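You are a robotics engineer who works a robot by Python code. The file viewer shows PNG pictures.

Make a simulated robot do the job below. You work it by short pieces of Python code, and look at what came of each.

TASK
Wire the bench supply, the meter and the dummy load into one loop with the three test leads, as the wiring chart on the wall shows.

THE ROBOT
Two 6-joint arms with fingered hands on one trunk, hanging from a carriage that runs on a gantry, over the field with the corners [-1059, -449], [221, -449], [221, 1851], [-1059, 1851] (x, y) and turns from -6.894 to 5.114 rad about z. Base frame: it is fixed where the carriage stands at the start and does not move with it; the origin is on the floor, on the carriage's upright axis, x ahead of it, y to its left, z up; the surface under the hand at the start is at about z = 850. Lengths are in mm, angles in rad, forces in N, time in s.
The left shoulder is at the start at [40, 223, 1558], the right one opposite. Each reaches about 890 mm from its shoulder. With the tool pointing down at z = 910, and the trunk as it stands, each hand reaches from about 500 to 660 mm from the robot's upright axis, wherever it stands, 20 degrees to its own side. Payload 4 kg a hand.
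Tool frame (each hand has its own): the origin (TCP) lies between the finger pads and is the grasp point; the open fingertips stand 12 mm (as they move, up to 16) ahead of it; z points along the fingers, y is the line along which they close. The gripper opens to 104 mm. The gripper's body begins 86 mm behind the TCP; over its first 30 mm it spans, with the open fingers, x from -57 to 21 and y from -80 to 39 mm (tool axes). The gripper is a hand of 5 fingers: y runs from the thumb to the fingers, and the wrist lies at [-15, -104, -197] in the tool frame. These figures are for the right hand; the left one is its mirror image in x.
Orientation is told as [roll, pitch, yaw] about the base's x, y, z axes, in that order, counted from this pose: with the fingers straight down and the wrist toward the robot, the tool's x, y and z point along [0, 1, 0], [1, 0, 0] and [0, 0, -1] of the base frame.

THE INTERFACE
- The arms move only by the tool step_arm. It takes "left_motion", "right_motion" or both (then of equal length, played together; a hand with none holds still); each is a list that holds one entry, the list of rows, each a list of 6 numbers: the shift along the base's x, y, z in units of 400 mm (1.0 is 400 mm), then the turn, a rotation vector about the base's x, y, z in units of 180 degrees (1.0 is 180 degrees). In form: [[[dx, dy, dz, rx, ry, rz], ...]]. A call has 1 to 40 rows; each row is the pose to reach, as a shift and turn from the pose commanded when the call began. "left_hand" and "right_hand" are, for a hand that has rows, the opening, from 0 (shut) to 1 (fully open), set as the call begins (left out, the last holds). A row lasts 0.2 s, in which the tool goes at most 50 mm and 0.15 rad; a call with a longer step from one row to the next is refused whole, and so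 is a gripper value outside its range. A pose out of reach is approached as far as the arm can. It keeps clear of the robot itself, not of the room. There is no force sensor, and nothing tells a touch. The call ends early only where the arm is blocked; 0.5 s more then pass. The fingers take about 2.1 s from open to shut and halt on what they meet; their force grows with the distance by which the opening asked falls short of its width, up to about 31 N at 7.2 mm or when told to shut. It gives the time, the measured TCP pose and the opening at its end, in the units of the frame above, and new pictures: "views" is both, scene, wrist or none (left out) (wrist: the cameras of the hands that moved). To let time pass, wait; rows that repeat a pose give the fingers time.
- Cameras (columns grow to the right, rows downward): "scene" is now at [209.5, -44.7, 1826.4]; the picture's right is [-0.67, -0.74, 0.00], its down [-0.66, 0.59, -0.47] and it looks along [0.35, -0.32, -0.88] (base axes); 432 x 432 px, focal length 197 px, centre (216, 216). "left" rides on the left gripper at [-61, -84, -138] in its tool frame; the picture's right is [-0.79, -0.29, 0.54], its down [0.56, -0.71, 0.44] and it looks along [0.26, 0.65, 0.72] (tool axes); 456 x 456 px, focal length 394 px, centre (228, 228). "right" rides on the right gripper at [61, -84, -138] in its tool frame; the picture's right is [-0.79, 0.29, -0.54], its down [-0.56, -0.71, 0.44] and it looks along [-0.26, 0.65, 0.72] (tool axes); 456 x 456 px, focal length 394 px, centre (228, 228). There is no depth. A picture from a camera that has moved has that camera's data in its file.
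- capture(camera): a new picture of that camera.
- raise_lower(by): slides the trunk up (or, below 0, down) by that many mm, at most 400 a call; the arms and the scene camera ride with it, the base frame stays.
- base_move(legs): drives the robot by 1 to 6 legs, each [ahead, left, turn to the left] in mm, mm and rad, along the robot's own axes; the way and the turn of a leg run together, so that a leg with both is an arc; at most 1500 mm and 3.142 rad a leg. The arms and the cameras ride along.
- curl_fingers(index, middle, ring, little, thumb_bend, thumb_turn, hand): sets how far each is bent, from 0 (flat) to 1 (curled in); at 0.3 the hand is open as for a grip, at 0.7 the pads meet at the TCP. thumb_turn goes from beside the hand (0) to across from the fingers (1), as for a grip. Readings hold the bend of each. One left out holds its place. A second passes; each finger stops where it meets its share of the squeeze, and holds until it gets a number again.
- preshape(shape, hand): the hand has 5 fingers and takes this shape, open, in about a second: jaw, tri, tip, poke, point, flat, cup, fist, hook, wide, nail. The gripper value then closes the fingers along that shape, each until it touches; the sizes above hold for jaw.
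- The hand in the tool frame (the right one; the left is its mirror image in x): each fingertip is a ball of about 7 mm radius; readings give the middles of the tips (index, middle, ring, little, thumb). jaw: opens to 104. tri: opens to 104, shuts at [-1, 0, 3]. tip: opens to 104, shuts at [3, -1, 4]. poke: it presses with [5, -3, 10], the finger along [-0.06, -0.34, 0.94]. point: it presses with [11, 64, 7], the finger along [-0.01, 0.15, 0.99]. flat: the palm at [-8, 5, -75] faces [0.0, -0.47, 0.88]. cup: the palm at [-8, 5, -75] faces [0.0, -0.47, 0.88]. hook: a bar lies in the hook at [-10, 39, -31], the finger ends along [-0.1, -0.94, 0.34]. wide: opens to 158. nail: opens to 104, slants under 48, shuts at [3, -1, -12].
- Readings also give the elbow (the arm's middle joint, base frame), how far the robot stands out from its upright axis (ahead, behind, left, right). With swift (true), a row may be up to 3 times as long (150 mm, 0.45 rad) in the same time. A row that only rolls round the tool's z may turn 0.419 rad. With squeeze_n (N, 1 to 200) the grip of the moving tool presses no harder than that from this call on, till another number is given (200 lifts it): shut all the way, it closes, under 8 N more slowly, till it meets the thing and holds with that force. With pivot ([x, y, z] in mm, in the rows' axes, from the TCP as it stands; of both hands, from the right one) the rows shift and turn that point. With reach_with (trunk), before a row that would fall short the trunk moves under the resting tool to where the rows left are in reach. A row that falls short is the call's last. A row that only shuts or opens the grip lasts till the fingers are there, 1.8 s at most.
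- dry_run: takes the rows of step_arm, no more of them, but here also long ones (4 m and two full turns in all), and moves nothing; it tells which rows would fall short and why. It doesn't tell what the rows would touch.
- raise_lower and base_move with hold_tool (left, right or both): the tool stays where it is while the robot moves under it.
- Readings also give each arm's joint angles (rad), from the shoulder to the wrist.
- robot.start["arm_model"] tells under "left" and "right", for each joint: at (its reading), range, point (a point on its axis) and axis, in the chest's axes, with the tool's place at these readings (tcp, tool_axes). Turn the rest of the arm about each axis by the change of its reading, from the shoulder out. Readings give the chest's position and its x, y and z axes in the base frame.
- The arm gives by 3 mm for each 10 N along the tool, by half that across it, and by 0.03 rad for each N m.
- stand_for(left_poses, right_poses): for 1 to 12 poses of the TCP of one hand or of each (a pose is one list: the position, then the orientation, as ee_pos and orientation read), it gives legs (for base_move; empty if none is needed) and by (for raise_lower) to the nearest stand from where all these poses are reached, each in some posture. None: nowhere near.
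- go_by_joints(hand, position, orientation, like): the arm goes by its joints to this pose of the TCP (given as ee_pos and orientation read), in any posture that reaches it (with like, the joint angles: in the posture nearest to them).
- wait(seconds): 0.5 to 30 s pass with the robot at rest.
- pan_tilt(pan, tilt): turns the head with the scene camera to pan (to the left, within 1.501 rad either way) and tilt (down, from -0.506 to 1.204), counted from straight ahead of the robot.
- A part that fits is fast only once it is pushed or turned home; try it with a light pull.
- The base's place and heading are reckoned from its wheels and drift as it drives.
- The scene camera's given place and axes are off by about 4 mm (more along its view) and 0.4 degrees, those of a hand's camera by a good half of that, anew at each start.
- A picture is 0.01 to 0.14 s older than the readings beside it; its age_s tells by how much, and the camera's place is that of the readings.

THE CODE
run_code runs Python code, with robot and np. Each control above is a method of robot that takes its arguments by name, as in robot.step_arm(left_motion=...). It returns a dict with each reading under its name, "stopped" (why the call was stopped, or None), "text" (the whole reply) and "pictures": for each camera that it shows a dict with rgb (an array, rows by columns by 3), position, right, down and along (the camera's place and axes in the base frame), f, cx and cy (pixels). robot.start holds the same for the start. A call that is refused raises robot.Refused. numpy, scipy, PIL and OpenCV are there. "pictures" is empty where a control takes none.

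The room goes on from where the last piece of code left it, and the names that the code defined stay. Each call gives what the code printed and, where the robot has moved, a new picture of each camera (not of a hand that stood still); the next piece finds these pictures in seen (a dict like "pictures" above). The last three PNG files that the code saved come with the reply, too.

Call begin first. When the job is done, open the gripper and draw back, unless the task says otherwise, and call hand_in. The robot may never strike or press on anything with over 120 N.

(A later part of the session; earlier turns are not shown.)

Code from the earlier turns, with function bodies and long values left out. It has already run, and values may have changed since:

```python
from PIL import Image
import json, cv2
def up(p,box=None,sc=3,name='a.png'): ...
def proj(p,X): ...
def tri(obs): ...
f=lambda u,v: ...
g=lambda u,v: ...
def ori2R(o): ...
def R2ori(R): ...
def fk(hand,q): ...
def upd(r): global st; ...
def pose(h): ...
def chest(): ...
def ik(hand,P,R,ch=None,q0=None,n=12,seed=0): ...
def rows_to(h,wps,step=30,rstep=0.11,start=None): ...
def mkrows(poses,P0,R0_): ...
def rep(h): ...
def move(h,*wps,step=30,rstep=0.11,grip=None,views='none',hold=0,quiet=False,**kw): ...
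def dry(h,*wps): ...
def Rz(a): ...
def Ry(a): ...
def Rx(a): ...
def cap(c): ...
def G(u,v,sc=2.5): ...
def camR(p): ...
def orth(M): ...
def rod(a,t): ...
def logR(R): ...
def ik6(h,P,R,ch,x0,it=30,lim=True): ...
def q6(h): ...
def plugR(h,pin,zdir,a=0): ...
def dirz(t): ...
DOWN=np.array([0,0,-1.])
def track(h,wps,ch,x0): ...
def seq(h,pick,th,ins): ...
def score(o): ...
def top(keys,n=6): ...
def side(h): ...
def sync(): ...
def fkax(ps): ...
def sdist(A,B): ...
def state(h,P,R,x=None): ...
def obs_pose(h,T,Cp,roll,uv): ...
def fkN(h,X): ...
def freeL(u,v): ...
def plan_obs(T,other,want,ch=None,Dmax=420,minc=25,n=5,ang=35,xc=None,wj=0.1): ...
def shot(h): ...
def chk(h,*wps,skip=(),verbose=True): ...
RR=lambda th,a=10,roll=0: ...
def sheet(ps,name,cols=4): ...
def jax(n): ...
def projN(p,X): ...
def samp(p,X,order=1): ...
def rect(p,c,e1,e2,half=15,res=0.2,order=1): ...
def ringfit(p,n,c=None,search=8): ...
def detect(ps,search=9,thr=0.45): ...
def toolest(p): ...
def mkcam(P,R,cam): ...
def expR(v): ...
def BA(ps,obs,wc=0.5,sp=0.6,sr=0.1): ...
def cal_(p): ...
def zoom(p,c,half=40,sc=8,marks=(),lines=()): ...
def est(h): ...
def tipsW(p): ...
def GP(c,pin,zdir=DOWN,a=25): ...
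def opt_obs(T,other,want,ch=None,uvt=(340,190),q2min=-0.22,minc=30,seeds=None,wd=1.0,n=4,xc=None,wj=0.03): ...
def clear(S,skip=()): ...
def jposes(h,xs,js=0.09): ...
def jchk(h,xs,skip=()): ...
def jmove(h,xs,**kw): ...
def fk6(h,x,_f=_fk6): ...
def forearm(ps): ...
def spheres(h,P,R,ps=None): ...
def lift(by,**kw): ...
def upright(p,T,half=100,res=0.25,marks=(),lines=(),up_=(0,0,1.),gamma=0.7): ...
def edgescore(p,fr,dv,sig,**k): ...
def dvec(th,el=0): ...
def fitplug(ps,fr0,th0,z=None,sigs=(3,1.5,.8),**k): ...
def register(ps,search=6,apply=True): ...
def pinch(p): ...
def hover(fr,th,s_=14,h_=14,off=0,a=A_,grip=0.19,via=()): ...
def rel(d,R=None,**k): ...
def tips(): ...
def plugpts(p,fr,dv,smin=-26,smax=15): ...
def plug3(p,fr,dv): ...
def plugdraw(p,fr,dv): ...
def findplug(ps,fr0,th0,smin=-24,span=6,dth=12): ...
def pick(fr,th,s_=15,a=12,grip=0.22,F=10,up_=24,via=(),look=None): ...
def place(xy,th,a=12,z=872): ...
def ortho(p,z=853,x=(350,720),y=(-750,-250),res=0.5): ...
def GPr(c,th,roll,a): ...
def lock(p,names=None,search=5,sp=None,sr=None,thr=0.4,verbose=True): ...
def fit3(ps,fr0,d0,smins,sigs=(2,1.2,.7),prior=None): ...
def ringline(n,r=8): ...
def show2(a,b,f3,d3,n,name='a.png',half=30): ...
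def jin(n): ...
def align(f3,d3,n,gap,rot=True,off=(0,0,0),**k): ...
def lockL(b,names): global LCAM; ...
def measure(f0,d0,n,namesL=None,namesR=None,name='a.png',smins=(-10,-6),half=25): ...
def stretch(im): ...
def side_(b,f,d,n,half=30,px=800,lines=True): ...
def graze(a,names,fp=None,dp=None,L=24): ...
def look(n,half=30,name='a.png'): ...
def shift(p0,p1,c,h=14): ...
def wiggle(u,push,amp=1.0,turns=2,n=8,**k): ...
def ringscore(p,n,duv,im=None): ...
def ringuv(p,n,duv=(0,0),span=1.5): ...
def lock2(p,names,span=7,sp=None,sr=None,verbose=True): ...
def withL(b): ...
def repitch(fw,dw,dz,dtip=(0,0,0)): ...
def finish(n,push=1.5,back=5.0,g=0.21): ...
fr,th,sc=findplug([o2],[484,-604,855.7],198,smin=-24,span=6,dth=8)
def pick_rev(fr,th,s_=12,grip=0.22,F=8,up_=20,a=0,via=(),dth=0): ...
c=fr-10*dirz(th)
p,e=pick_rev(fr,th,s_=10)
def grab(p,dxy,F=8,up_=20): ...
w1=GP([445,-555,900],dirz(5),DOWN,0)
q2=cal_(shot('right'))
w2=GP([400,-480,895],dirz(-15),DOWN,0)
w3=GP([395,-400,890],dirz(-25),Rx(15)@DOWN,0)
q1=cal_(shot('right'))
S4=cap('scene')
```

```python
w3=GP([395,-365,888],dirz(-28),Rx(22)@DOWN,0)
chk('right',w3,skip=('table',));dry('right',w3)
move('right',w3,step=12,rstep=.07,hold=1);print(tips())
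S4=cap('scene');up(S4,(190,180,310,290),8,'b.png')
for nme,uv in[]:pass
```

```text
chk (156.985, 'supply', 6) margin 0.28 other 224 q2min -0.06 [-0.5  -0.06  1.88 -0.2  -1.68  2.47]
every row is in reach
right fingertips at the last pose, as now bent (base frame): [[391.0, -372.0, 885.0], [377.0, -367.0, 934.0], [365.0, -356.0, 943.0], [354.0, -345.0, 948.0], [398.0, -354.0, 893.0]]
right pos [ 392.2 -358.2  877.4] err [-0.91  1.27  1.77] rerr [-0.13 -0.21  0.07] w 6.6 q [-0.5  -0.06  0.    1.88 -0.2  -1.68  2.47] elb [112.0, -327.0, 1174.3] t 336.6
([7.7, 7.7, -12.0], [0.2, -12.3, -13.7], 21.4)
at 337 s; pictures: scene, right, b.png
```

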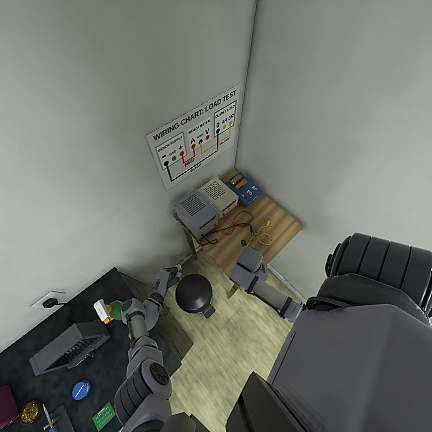

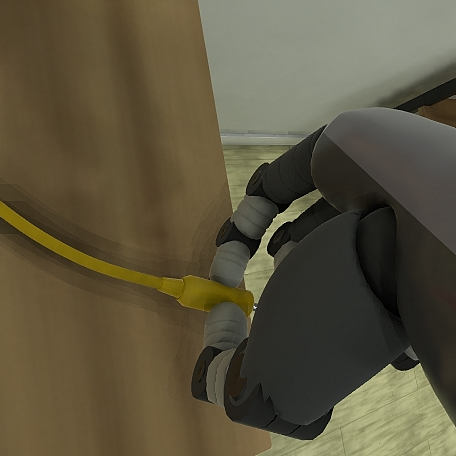

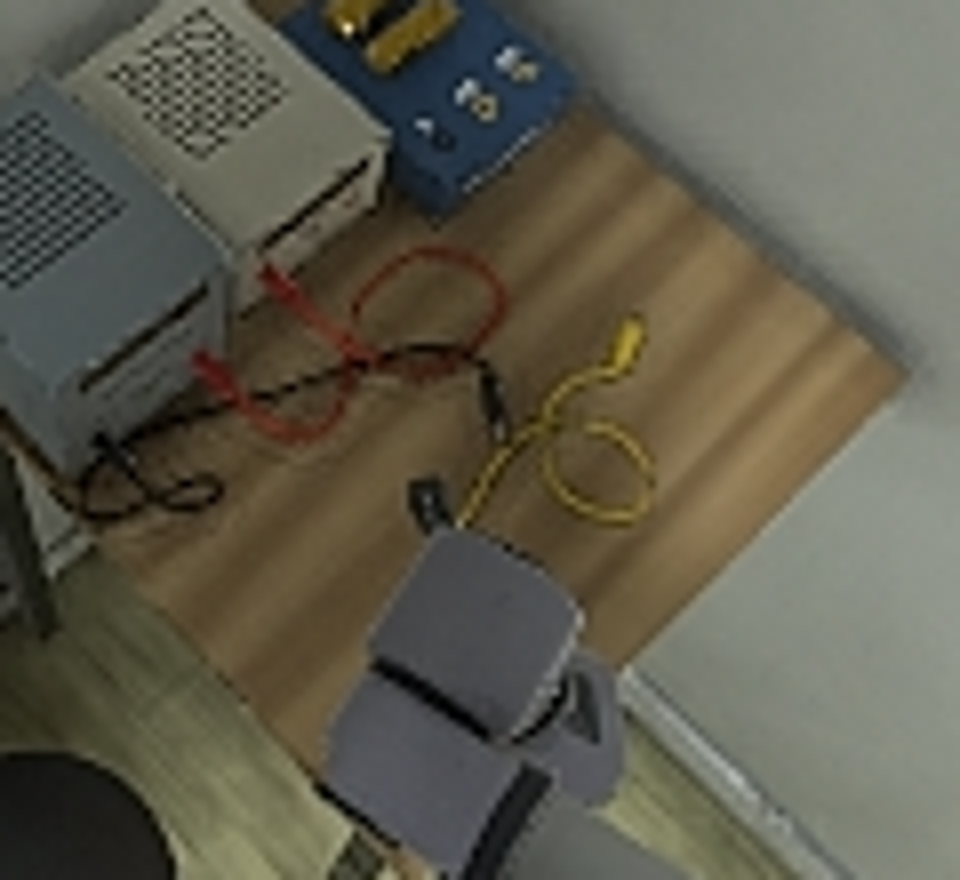

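```python
w4=GP([410,-400,875],dirz(-28),DOWN,0);w5=GP([410,-400,858.8],dirz(-28),DOWN,0)
chk('right',w4,w5,skip=('table',));dry('right',w4,w5)
move('right',w4,step=10,rstep=.07);move('right',w5,step=4,hold=1)
rel([0,0,0],grip=0.24,hold=3,quiet=True);rel([0,0,50],step=10,quiet=True)
W1=GP([450,-560,950],dirz(30),DOWN,10);W2=GP([475,-590,915],dirz(-15),Rx(10)@DOWN,15)
chk('right',W1,W2)
move('right',W1,hold=1);v1=cal_(shot('right'));move('right',W2,hold=1);v2=cal_(shot('right'))
Image.fromarray(ortho(v1,855.7)).save('a.png');Image.fromarray(ortho(v2,855.7)).save('b.png')
```

```text
chk (133.483, 'supply', 6) margin 0.2 other 155 q2min -0.07 [-0.31 -0.07  1.52 -0.45 -1.76  2.55]
every row is in reach
right fingertips at the last pose, as now bent (base frame): [[405.0, -408.0, 859.0], [400.0, -388.0, 906.0], [389.0, -375.0, 912.0], [378.0, -363.0, 916.0], [413.0, -388.0, 860.0]]
right pos [ 404.6 -396.1  863.2] err [-1.45  2.25  1.2 ] rerr [ 0.02 -0.27  0.16] w 6.6 q [-0.33 -0.08  0.    1.59 -0.46 -1.8   2.52] elb [168.4, -310.8, 1157.5] t 338.1
right pos [ 404.9 -397.6  847.2] err [-1.15  0.75  1.4 ] rerr [ 0.11 -0.34  0.16] w 6.6 q [-0.32 -0.07  0.    1.53 -0.45 -1.76  2.54] elb [172.4, -311.5, 1157.5] t 339.3
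chk (49.431, 'table', 0) margin 0.17 other 192 q2min -0.05 [-0.57  0.56  1.76  0.07 -1.4   2.61]
right pos [ 446.4 -560.   935.9] err [-2.11  1.32 -0.56] rerr [-0.04 -0.11  0.25] w 24.8 q [-0.83  0.55  0.    1.92 -0.32 -1.1   2.12] elb [96.8, -537.4, 1270.8] t 345.7
right pos [ 473.4 -587.3  902. ] err [-1.36  0.67  0.53] rerr [ 0.17 -0.09  0.4 ] w 24.8 q [-0.57  0.56  0.    1.76  0.07 -1.4   2.61] elb [163.1, -527.1, 1232.2] t 347.8
at 348 s; pictures: scene, right, a.png, b.png
```

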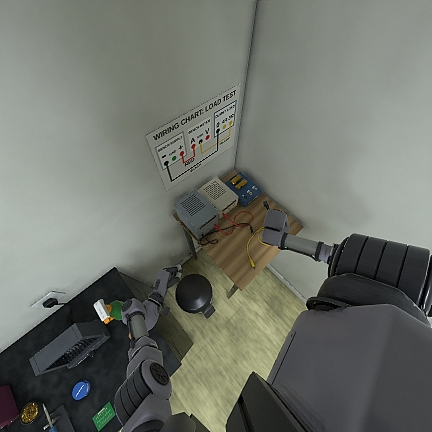

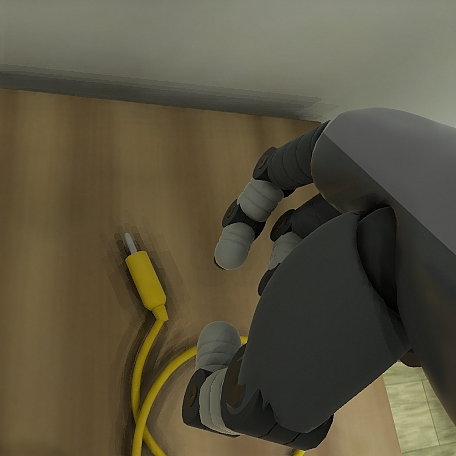

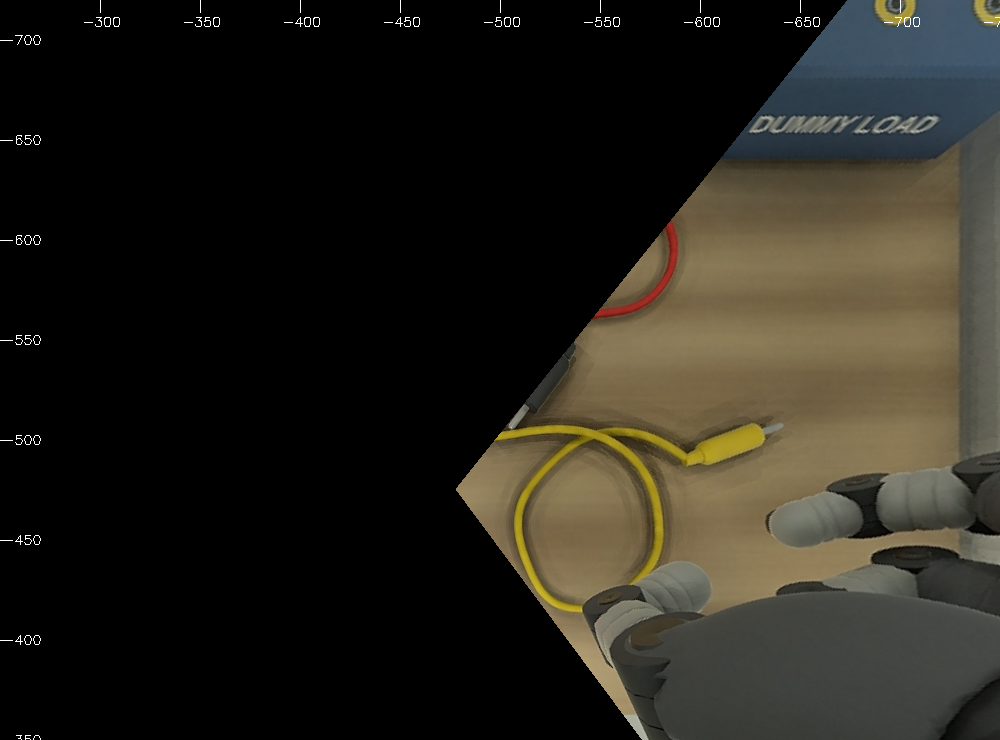

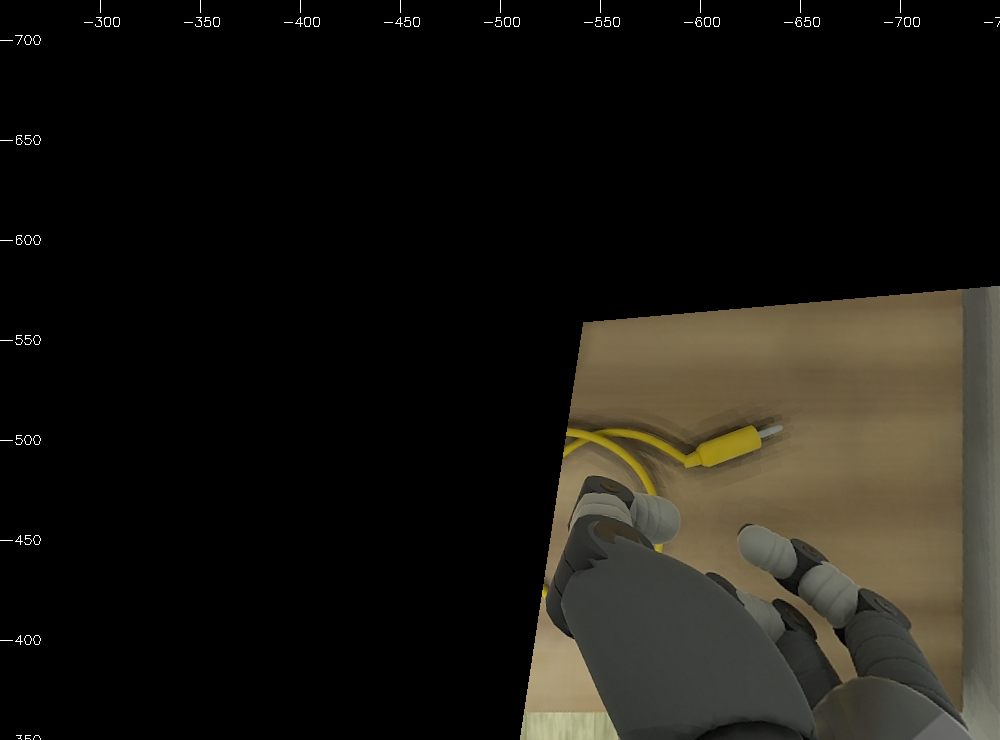

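```python
fr,th,sc=findplug([v1,v2],[502,-628,855.7],-69,smin=-24,span=3,dth=8);print(fr,th,sc)
for t in(-69,-55,-45,-35,-25,-15):
    P,R=GP([520,-605,858],dirz(t),DOWN,18);o=ik6('right',P,R,chest(),[-0.5,0.5,1.6,0,-1.4,2.7],lim=False)
    P2,R2=GP([520,-605,858],dirz(t+180),DOWN,0);o2=ik6('right',P2,R2,chest(),[-0.3,0.8,1.2,1.3,-0.8,-0.8],lim=False)
    print(t,o and o[0],'| rev',o2 and (o2[0],clear(spheres('right',P2,R2,o2[1]),('table',))))
```

```text
[ 502.31 -627.7   855.7 ] -69.65214016006185 1.6909429949856536
-69 [ 0.07  0.39  0.99  0.11 -1.67  3.16] | rev (array([-0.56,  0.73,  1.4 ,  0.99, -0.23, -0.21]), (49.057, 'wally', 5))
-55 [-0.02  0.37  1.1  -0.02 -1.61  2.99] | rev (array([-0.51,  0.83,  1.34,  1.65, -0.37, -0.96]), (25.291, 'wally', 5))
-45 [-0.09  0.36  1.17 -0.09 -1.55  2.88] | rev (array([-0.45,  0.86,  1.25,  1.84, -0.52, -1.29]), (10.302, 'wally', 5))
-35 [-0.15  0.36  1.23 -0.16 -1.47  2.77] | rev (array([-0.37,  0.86,  1.16,  1.89, -0.69, -1.5 ]), (-2.508, 'wally', 5))
-25 [-0.22  0.36  1.28 -0.22 -1.38  2.66] | rev (array([-0.29,  0.84,  1.06,  1.87, -0.86, -1.66]), (-12.75, 'wally', 5))
-15 [-0.28  0.37  1.32 -0.26 -1.27  2.56] | rev (array([-0.19,  0.82,  0.97,  1.81, -1.02, -1.81]), (-20.114, 'wally', 5))
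at 348 s; pictures: none, as the robot has not moved
```

```python
c=fr-15*dirz(th);c[2]=874;g=lambda c,t,a=10:GP(c,dirz(t),DOWN,a)
chk('right',g(c+[0,0,25],-54),g(c-[0,0,16],-54),skip=('table',))
move('right',g(c+[0,0,25],-54),grip=0.24,quiet=True);move('right',g(c,-54),step=10,hold=2)
p=cal_(shot('right'));e=pinch(p)-c;print('err',e)
Image.fromarray(zoom(p,(200,295),80,5,lines=plugdraw(p,fr,dirz(th)))).save('a.png')
```

```text
chk (75.202, 'supply', 13) margin 0.07 other 291 q2min 0.43 [-0.06  0.43  1.14  0.13 -1.66  2.89]
right pos [ 496.2 -612.2  862.9] err [0.57 0.1  2.44] rerr [0.19 0.03 0.32] w 24.8 q [-0.1   0.46  0.    1.23  0.16 -1.72  2.9 ] elb [285.8, -470.7, 1183.7] t 350.7
err [ 0.23 -1.13  0.8 ]
at 351 s; pictures: scene, right, a.png
```

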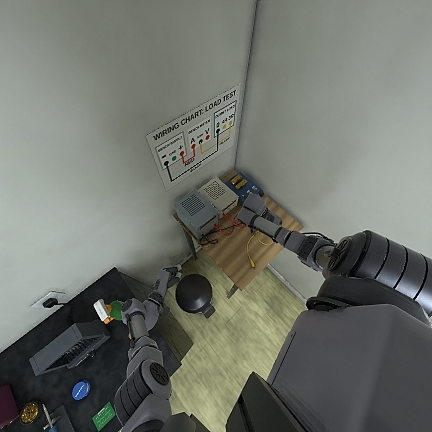

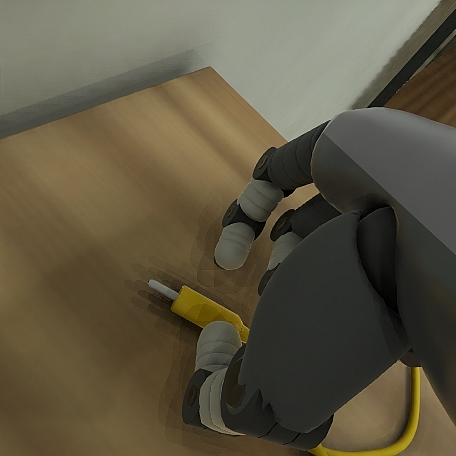

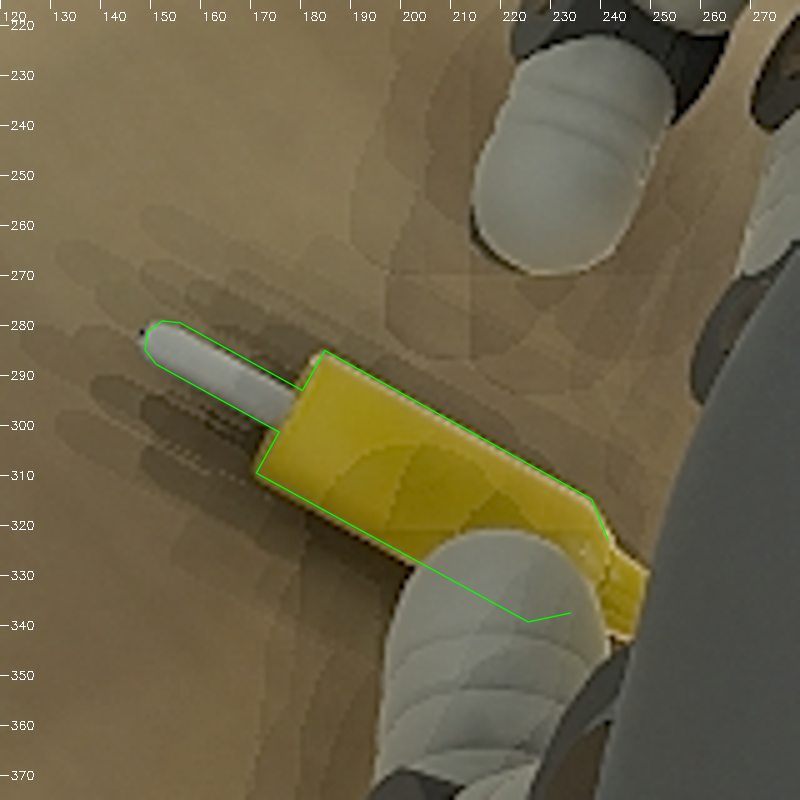

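```python
grab(p,-e,F=8,up_=10);q1=cal_(shot('right'))
move('right',g([535,-625,868],-20),step=8,rstep=.06,hold=1);q2=cal_(shot('right'));print(tips())
move('right',g([535,-625,858.5],-20),step=4,hold=1);rel([0,0,0],grip=0.24,hold=3,quiet=True);rel([0,0,25],step=10,hold=1)
v1=cal_(shot('right'))
fr,th,sc=findplug([v1],np.array([535,-625,855.7])+15*dirz(-20),-22,smin=-16,span=6,dth=16);print(fr,th,sc)
sheet([zoom(q1,(200,295),70,4),zoom(q2,(200,295),70,4),zoom(v1,(200,305),70,4,lines=plugdraw(v1,fr,dirz(th)))],'a.png',3)
S4=cap('scene');up(S4,(190,180,310,290),8,'b.png')
```

```text
right pos [ 495.1 -610.1  844.2] err [-0.3   1.07  0.73] rerr [0.19 0.03 0.32] w 24.8 q [-0.07  0.43  0.    1.15  0.13 -1.66  2.89] elb [290.5, -458.4, 1176.9] t 353.1
shut ([7.2, 7.9, -11.9], [0.4, -13.6, -14.3], 22.7)
right pos [ 495.9 -611.2  853.6] err [ 0.5  -0.03  0.13] rerr [0.19 0.03 0.32] w 4.6 q [-0.08  0.45  0.    1.19  0.15 -1.7   2.89] elb [286.2, -464.9, 1183.7] t 356.3
up ([6.5, 7.3, -11.6], [-0.1, -12.9, -13.4], 21.3)
right pos [ 532.7 -625.7  854.5] err [-0.34 -0.99  0.04] rerr [-0.08  0.21  0.13] w 4.9 q [-0.15  0.43  0.    1.23 -0.11 -1.43  2.45] elb [261.8, -464.1, 1179.5] t 358.8
([6.3, 7.1, -12.1], [-0.1, -12.9, -13.4], 21.0)
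right pos [ 532.3 -624.   845.8] err [-0.74  0.71  0.84] rerr [-0.04  0.05 -0.05] w 4.9 q [-0.13  0.41  0.    1.19 -0.13 -1.4   2.45] elb [272.3, -461.5, 1175.5] t 359.7
right pos [ 532.2 -623.5  870.8] err [-0.84  1.21  0.84] rerr [-0.04  0.05 -0.05] w 26.8 q [-0.18  0.45  0.    1.32 -0.09 -1.49  2.45] elb [256.9, -470.5, 1182.5] t 362.7
[ 549.84 -628.77  855.7 ] -20.201041982783746 1.8522770976087854
at 363 s; pictures: scene, right, a.png, b.png
```

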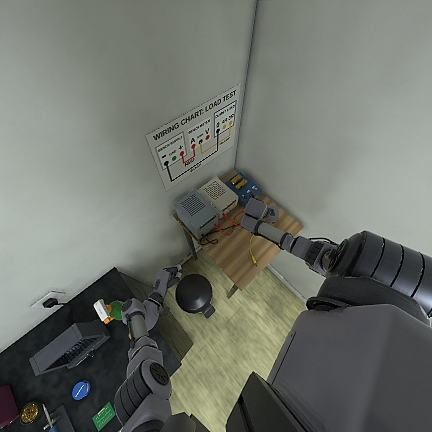

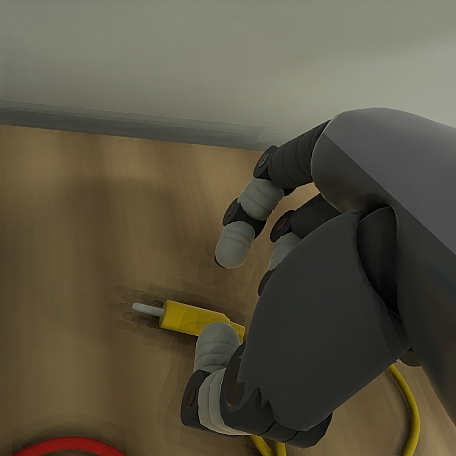

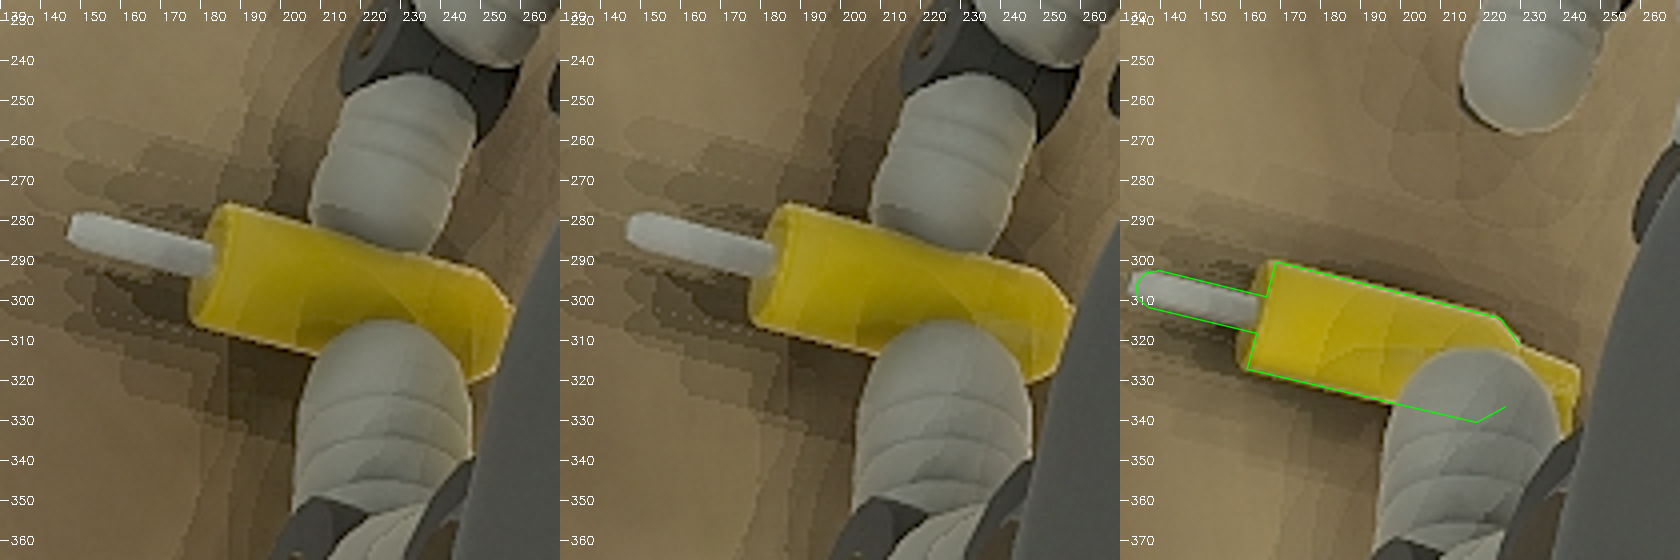

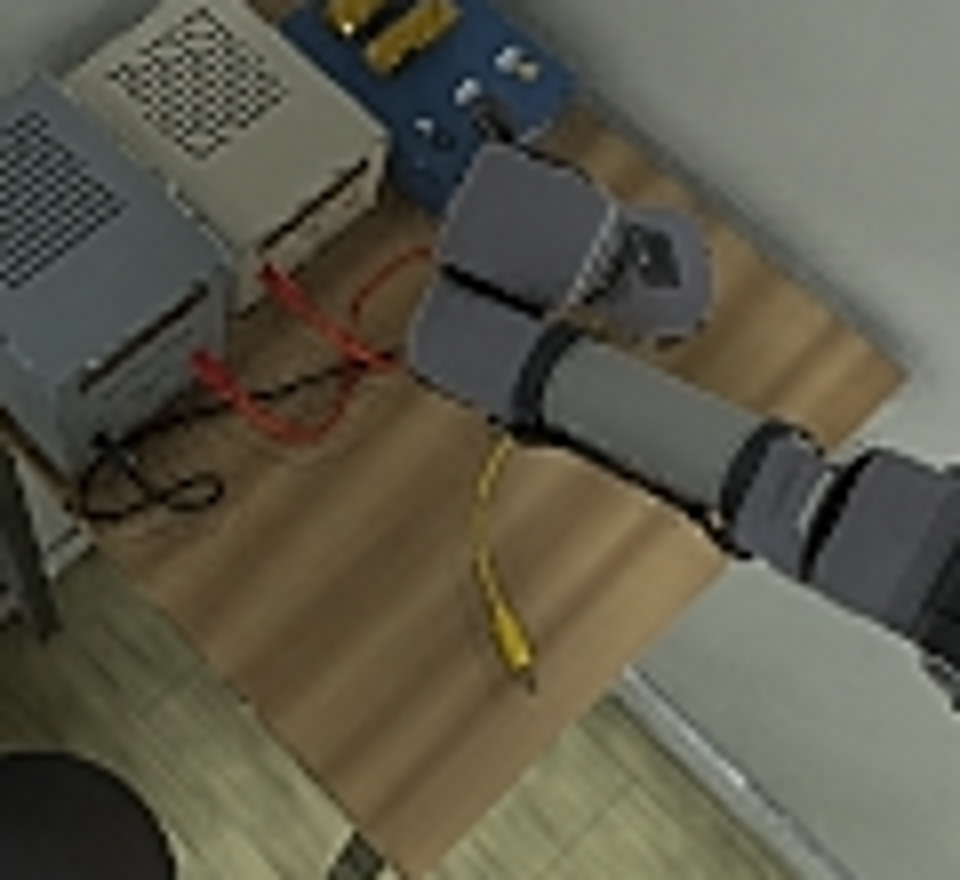

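```python
frB,thB=fr.copy(),th
W1=GP([440,-560,1000],dirz(35),Rx(18)@DOWN,-8)
chk('right',GP([500,-600,950],dirz(0),DOWN,5),W1);move('right',GP([500,-600,950],dirz(0),DOWN,5),W1,hold=1);o1=cal_(shot('right'))
Image.fromarray(ortho(o1)).save('a.png')
```

```text
chk (41.098, 'table', 0) margin 0.27 other 297 q2min 0.47 [-0.88  0.94  2.15  0.25 -1.44  1.95]
right pos [ 433.7 -561.9  989.5] err [ 0.23 -0.71  1.46] rerr [0.07 0.06 0.21] w 26.8 q [-0.89  0.95  0.    2.16  0.25 -1.44  1.96] elb [175.4, -623.5, 1341.3] t 365.6
at 366 s; pictures: scene, right, a.png
```

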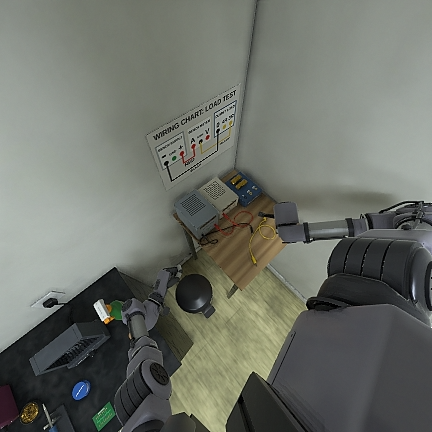

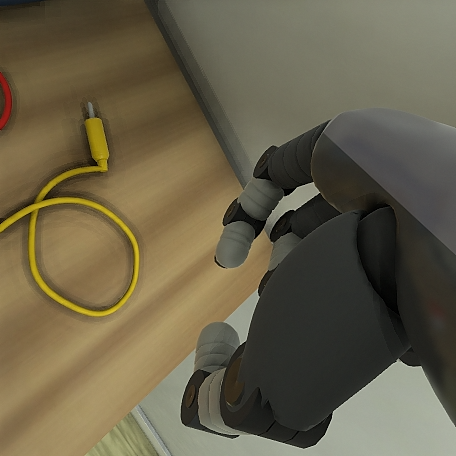

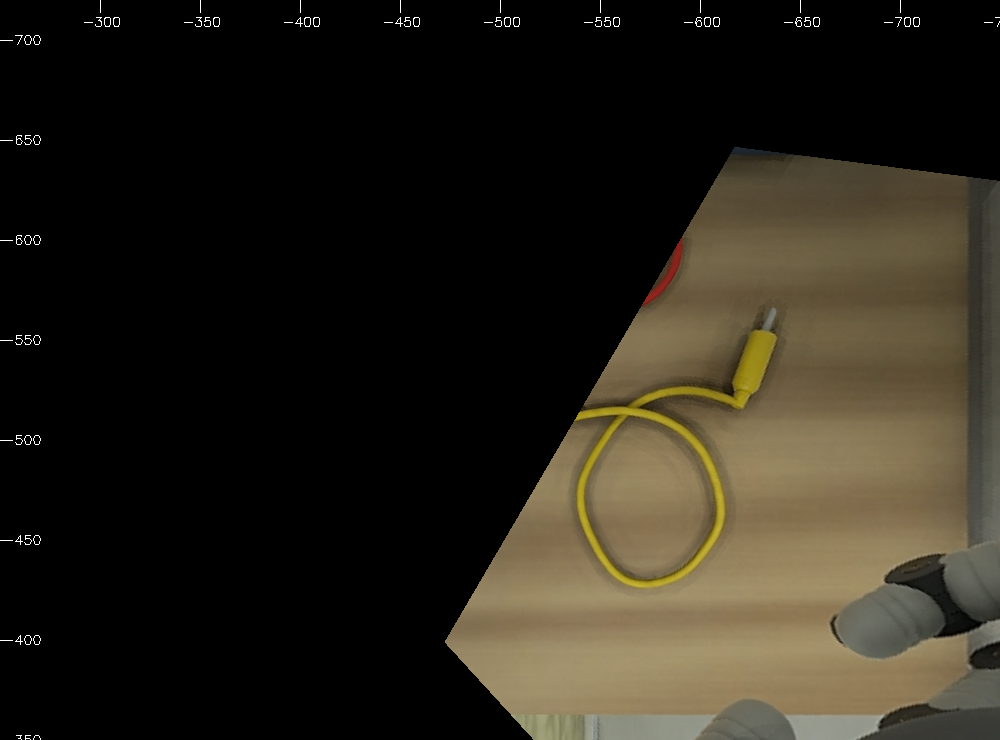

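```python
W1=GP([555,-535,930],dirz(95),DOWN,5);W2=GP([548,-538,905],dirz(135),DOWN,10)
chk('right',W1,W2)
move('right',W1,hold=1);v1=cal_(shot('right'));move('right',W2,hold=1);v2=cal_(shot('right'))
fr,th,sc=findplug([v1,v2],[517,-516,855.7],143,smin=-22,span=6,dth=12);print(fr,th,sc)
sheet([zoom(p,projN(p,fr-8*dvec(th)),70,4,lines=plugdraw(p,fr,dvec(th))) for p in (v1,v2)],'a.png',2)
Image.fromarray(ortho(v1)).save('b.png')
```

```text
chk (34.91, 'load', 0) margin 0.3 other 346 q2min 0.71 [-0.47  0.89  1.51  1.56 -0.62 -0.78]
right pos [ 555.2 -536.8  919.7] err [-0.47  1.27  3.02] rerr [-0.17 -0.17 -0.09] w 26.8 q [-0.65  0.71  0.    1.72  0.16 -0.47  0.88] elb [166.6, -568.3, 1265.9] t 368.7
right pos [ 549.1 -535.7  892.5] err [-0.56  3.4   1.04] rerr [-0.05 -0.17  0.34] w 26.8 q [-0.48  0.89  0.    1.52  1.55 -0.61 -0.77] elb [237.7, -598.3, 1288.1] t 370.4
[ 516.56 -513.33  855.7 ] 143.4288086880806 1.4689723255982692
at 370 s; pictures: scene, right, a.png, b.png
```

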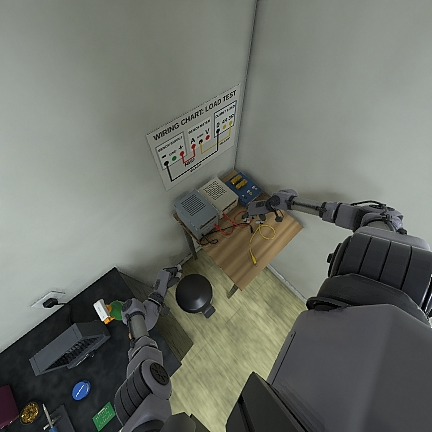

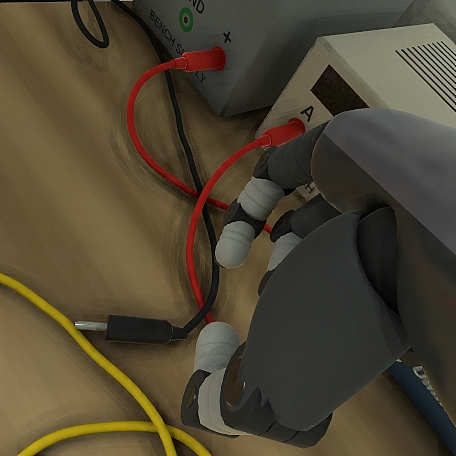

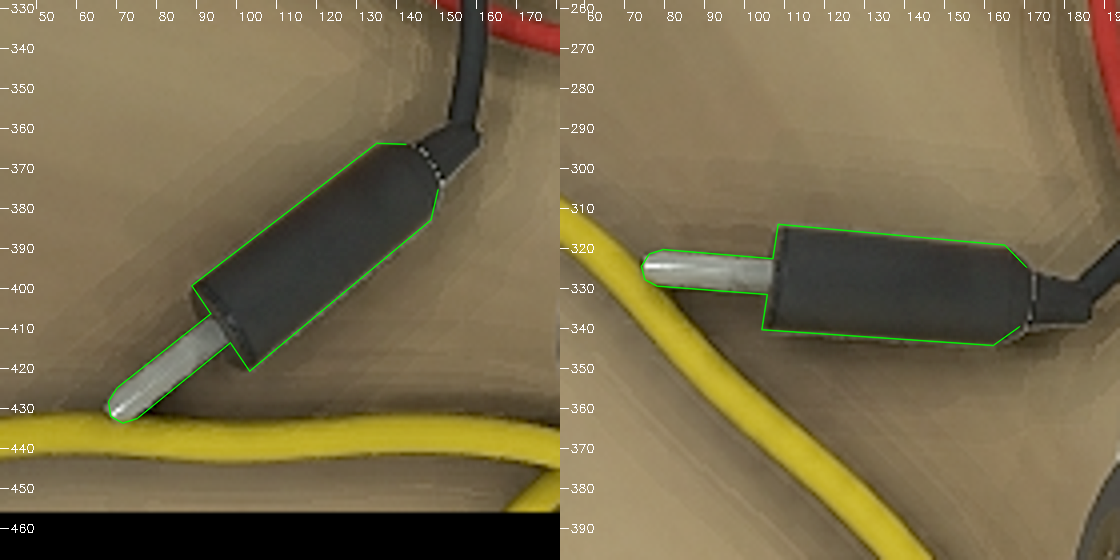

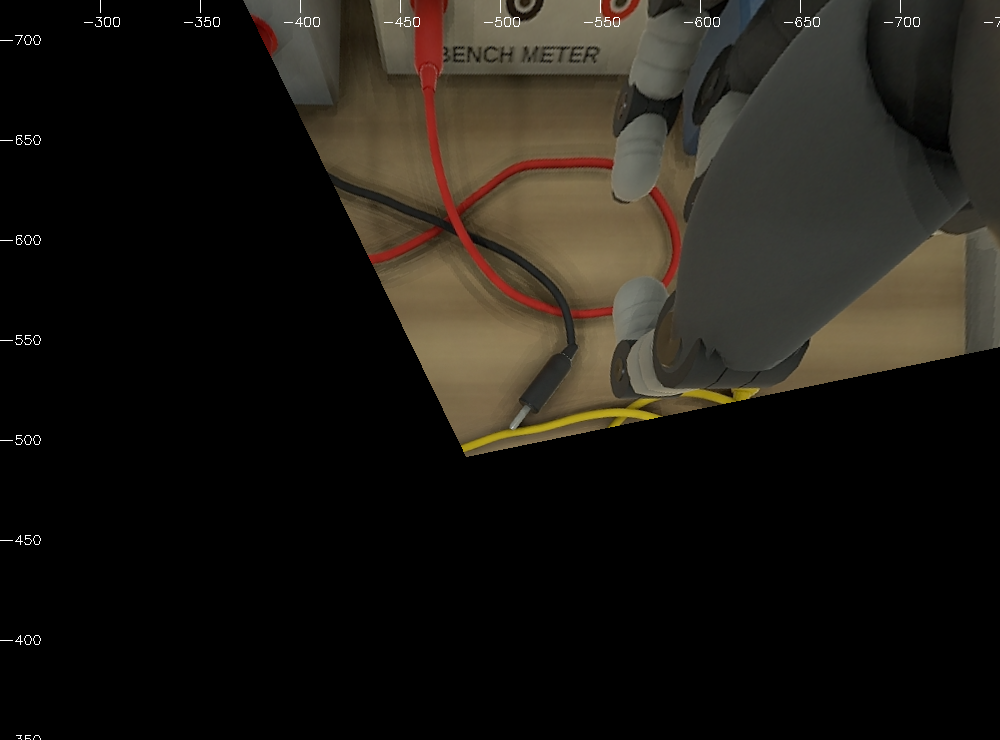

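```python
c=fr-19*dirz(th);c[2]=874;g=lambda c,t,a=8:GP(c,dirz(t),DOWN,a)
chk('right',g(c+[0,0,25],161),g(c-[0,0,16],161),skip=('table',))
move('right',g(c+[0,0,25],161),grip=0.22,quiet=True);move('right',g(c,161),step=10,hold=2)
p=cal_(shot('right'));f2,t2,sc=fitplug([p],fr,th,z=855.7,sigs=(1.5,.8),smin=-12);c2=f2-19*dirz(t2);e=pinch(p)-c2;print('err',e,t2)
assert np.linalg.norm(e[:2])<4.5
grab(p,-e,F=8,up_=20);q1=cal_(shot('right'))
sheet([zoom(p,(200,295),80,4,lines=plugdraw(p,f2,dirz(t2))),zoom(q1,(200,295),80,4)],'a.png',2)
```

```text
chk (39.419, 'wally', 13) margin 0.71 other 330 q2min 0.74 [-0.23  0.74  1.23  1.56 -1.   -1.38]
right pos [ 531.9 -524.8  860.8] err [-2.33  0.26  0.26] rerr [ 0.19 -0.22  0.39] w 22.1 q [-0.28  0.78  0.    1.31  1.58 -0.98 -1.33] elb [265.3, -565.0, 1247.6] t 373.1
err [-1.75  1.38 17.49] 143.41959588799637
right pos [ 535.  -526.5  846.1] err [-0.98 -0.06  0.95] rerr [-0.   -0.09  0.28] w 22.1 q [-0.23  0.74  0.    1.22  1.57 -1.   -1.39] elb [272.7, -553.8, 1238.9] t 375.6
shut ([6.3, 7.0, -11.5], [-0.1, -13.8, -12.9], 21.8)
right pos [ 535.2 -525.2  864.7] err [-0.78  1.24 -0.45] rerr [ 0.19 -0.22  0.34] w 3.3 q [-0.28  0.79  0.    1.32  1.59 -0.98 -1.32] elb [262.5, -567.5, 1252.3] t 379.2
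up ([5.9, 5.7, -11.8], [-0.8, -13.5, -13.1], 20.4)
at 379 s; pictures: scene, right, a.png
```

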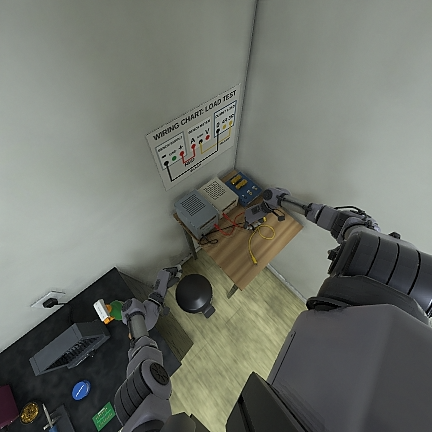

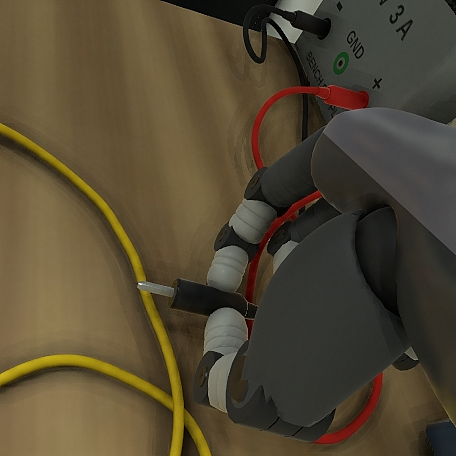

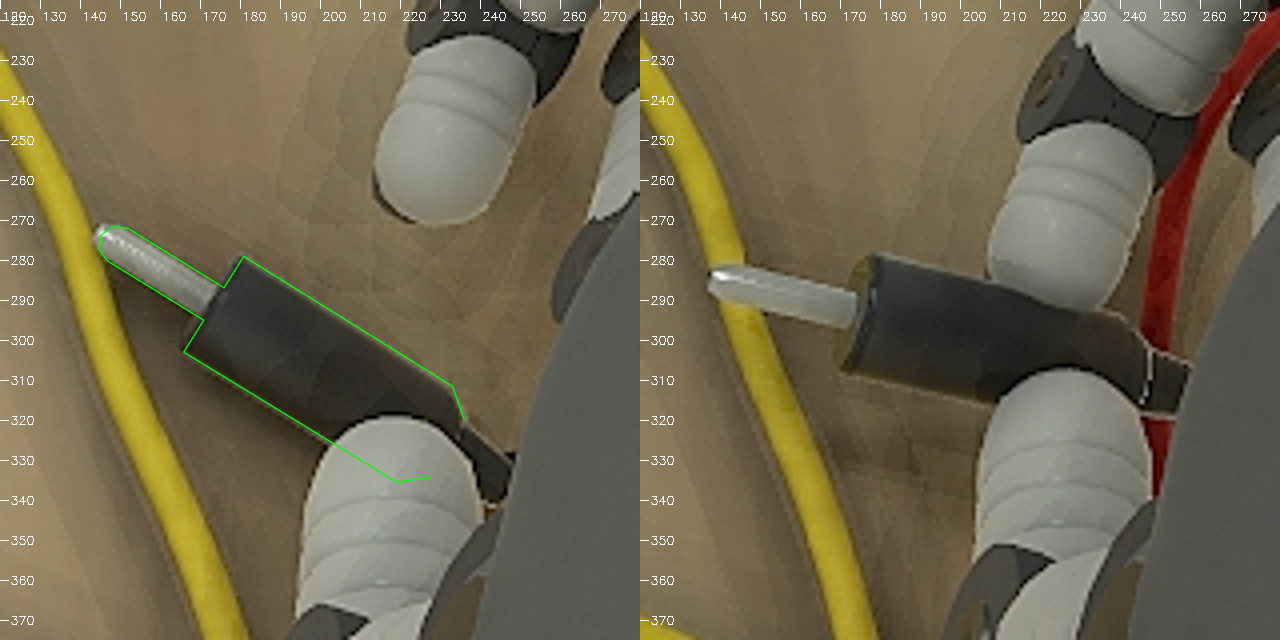

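```python
move('right',GP([515,-460,885],dirz(150),DOWN,8),step=12,rstep=.07,quiet=True)
place([522,-400],135,a=8,z=876)
S4=cap('scene')
W=[GP([520,-480,950],dirz(70),DOWN,10),GP([520,-590,930],dirz(5),DOWN,12)]
chk('right',*W,GP(frB-17*dirz(thB),dirz(thB),DOWN,20),skip=('table',));move('right',*W,hold=1)
v1=cal_(shot('right'));fr,th,sc=findplug([v1],frB,thB,smin=-22,span=6,dth=12);print(fr,th,sc)
S4=cap('scene');up(S4,(190,180,310,290),8,'b.png')
Image.fromarray(zoom(v1,projN(v1,fr-8*dvec(th)),70,4,lines=plugdraw(v1,fr,dvec(th)))).save('a.png')
```

```text
right pos [ 523.2 -400.1  847.6] err [-0.79  1.33  2.56] rerr [-0.05  0.04  0.21] w 4.2 q [-0.44  0.46  0.    1.67  0.89 -0.69 -0.52] elb [178.9, -489.7, 1199.9] t 384.2
chk (71.558, 'supply', 0) margin 0.37 other 231 q2min 0.39 [-0.22  0.39  1.23 -0.24 -1.27  2.63]
right pos [ 517.8 -589.9  918.2] err [-0.77  0.62  1.8 ] rerr [-0.15 -0.08 -0.02] w 25.6 q [-0.47  0.49  0.    1.7  -0.18 -1.37  2.25] elb [175.5, -501.3, 1208.6] t 393.1
[ 549.71 -628.76  855.7 ] -24.46387331498127 1.8285145438813013
at 393 s; pictures: scene, right, b.png, a.png
```

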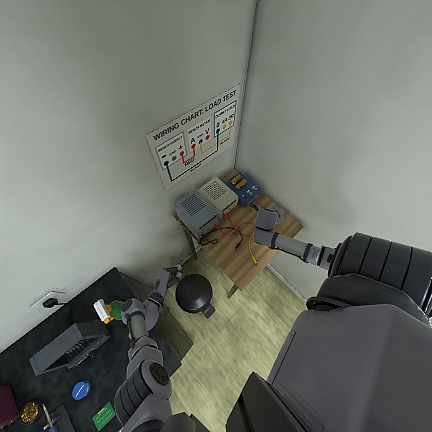

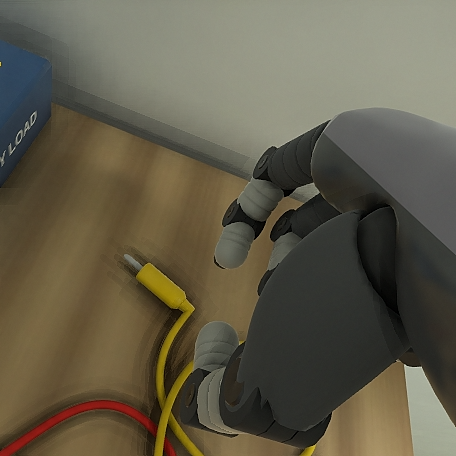

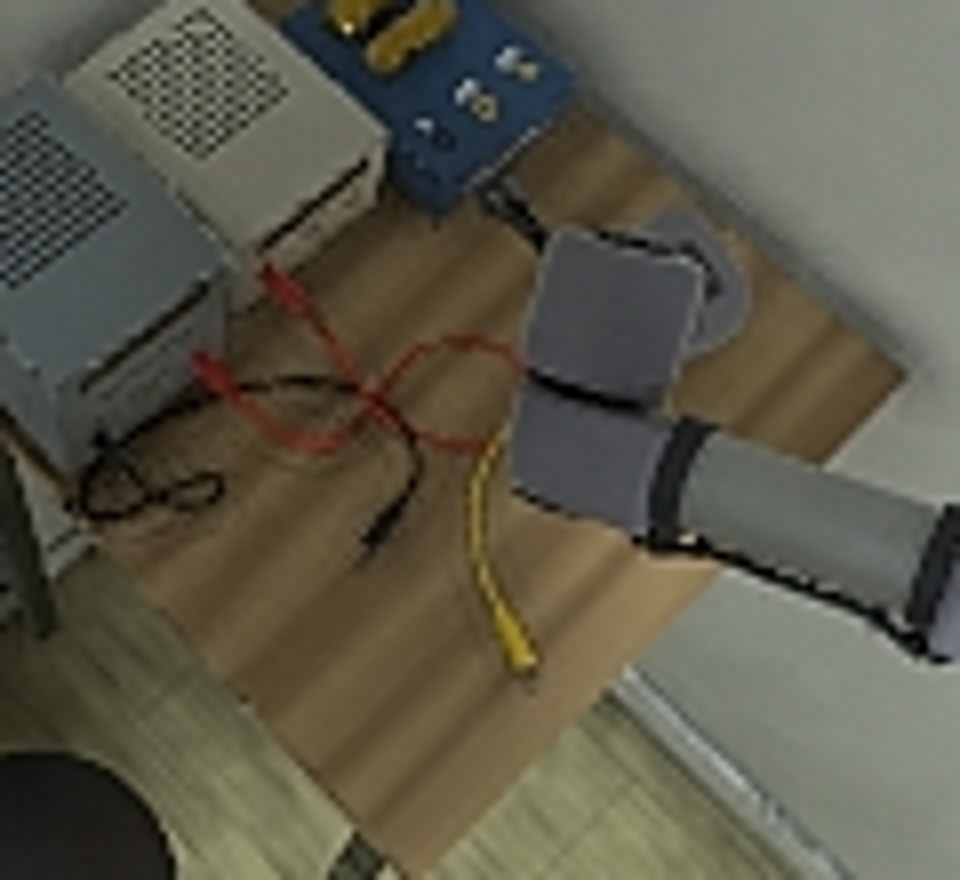

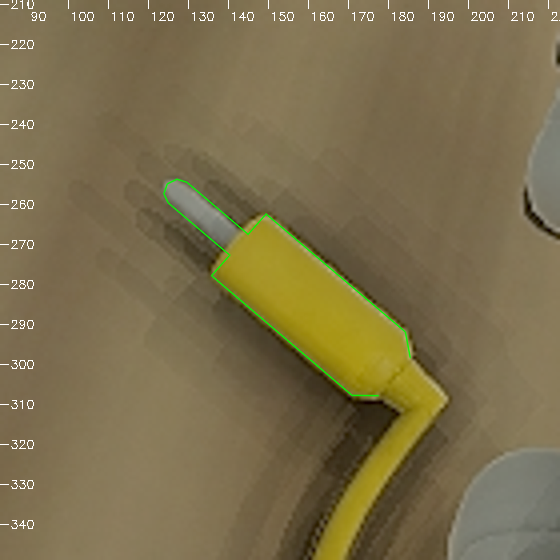

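```python
qs=pick(fr,th,s_=16,a=20,F=10,up_=30)
wp=[GPr([570,-570,915],-12,15,20),GPr([605,-508,905],-4,28,20)]
chk('right',*wp,skip=('table',))
for w in wp: move('right',w,step=12,rstep=0.08,hold=1)
print(tips())
a=lock2(cal_(shot('right')),['COM','V'],span=3);b=lock2(withL(shot('left')),['gnd','V'],span=2,sp=.7,sr=.07);LCAM=b
fw,dw,sc=fit3([a,b],pinch(a)+[17,0,0],[1,0,0.04],[-12,-8]);fT=a['Re'].T@(fw-a['Pe']);dT=a['Re'].T@dw;print(fw,dw,sc,fT,dT.round(3))
sheet([side_(b,fw,dw,'COM',35,640),side_(b,fw,dw,'COM',35,640,lines=False),cv2.resize(zoom(a,(185,292),55,6,lines=plugdraw(a,fw,dw)),(641,641))],'c.png',3)
S4=cap('scene');up(S4,(190,180,310,290),8,'b.png')
```

```text
right pos [ 534.1 -620.9  861.2] err [-1.28  1.77  1.87] rerr [-0.09 -0.13  0.23] w 22.9 q [-0.22  0.41  0.    1.3  -0.2  -1.37  2.66] elb [243.9, -462.3, 1174.9] t 395.7
fit [ 549.2  -628.77  855.7 ] -24.472421107349508 1.89 pinch rel: along -0.9161992716564361 across -0.06868659519915599 z 874.7544743012338 [7.8, 18.3, -12.7] [0.2, -19.8, -14.9]
right pos [ 536.5 -623.6  844.1] err [ 0.32 -0.49  1.93] rerr [-0.06 -0.08  0.34] w 23.5 q [-0.19  0.39  0.    1.22 -0.22 -1.31  2.67] elb [253.0, -452.6, 1175.6] t 398.3
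down [ 536.59 -623.56  857.03] ([7.9, 17.1, -11.9], [0.6, -18.9, -13.1], 36.8)
shut [ 537.25 -622.17  857.46] ([6.9, 8.9, -12.1], [0.9, -13.6, -14.2], 23.4)
right pos [ 535.4 -622.6  871.7] err [-0.78  0.51 -0.47] rerr [-0.04  0.04  0.12] w 6.4 q [-0.24  0.42  0.    1.35 -0.18 -1.41  2.66] elb [237.3, -466.6, 1177.9] t 401.1
up [ 537.11 -621.37  884.91] ([7.1, 7.6, -12.4], [1.2, -15.0, -12.8], 23.4)
chk (41.144, 'load', 7) margin 0.4 other 288 q2min 0.45 [-0.25  0.48  1.61  0.27 -1.28  2.31]
right pos [ 567.7 -564.5  903.9] err [-3.38  2.5   2.21] rerr [-0.16  0.12  0.34] w 6.3 q [-0.33  0.51  0.    1.63  0.08 -1.35  2.5 ] elb [217.6, -498.8, 1197.7] t 403.2
right pos [ 605.4 -500.8  893.7] err [-0.46  1.18  0.96] rerr [-0.11 -0.15  0.34] w 6.3 q [-0.25  0.48  0.    1.61  0.27 -1.28  2.31] elb [240.2, -483.8, 1187.9] t 405.2
([7.1, 7.6, -12.4], [1.2, -15.0, -12.8], 23.4)
lock2 right [ 0.25  0.04 -1.36 -0.    0.02  0.06] [('COM', 98, [0.1, -0.1]), ('V', 74, [-0.1, 0.1])]
lock2 left [ 0.09  0.05  0.05 -0.01 -0.    0.01] [('gnd', 21, [-0.0, 0.0]), ('V', 34, [0.0, -0.0])]
[ 619.4  -505.41  902.71] [ 1.    0.01 -0.07] 1.2006574684655287 [15.46 -5.68 -5.24] [ 0.86 -0.25  0.43]
at 406 s; pictures: scene, right, a.png, c.png, b.png
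```

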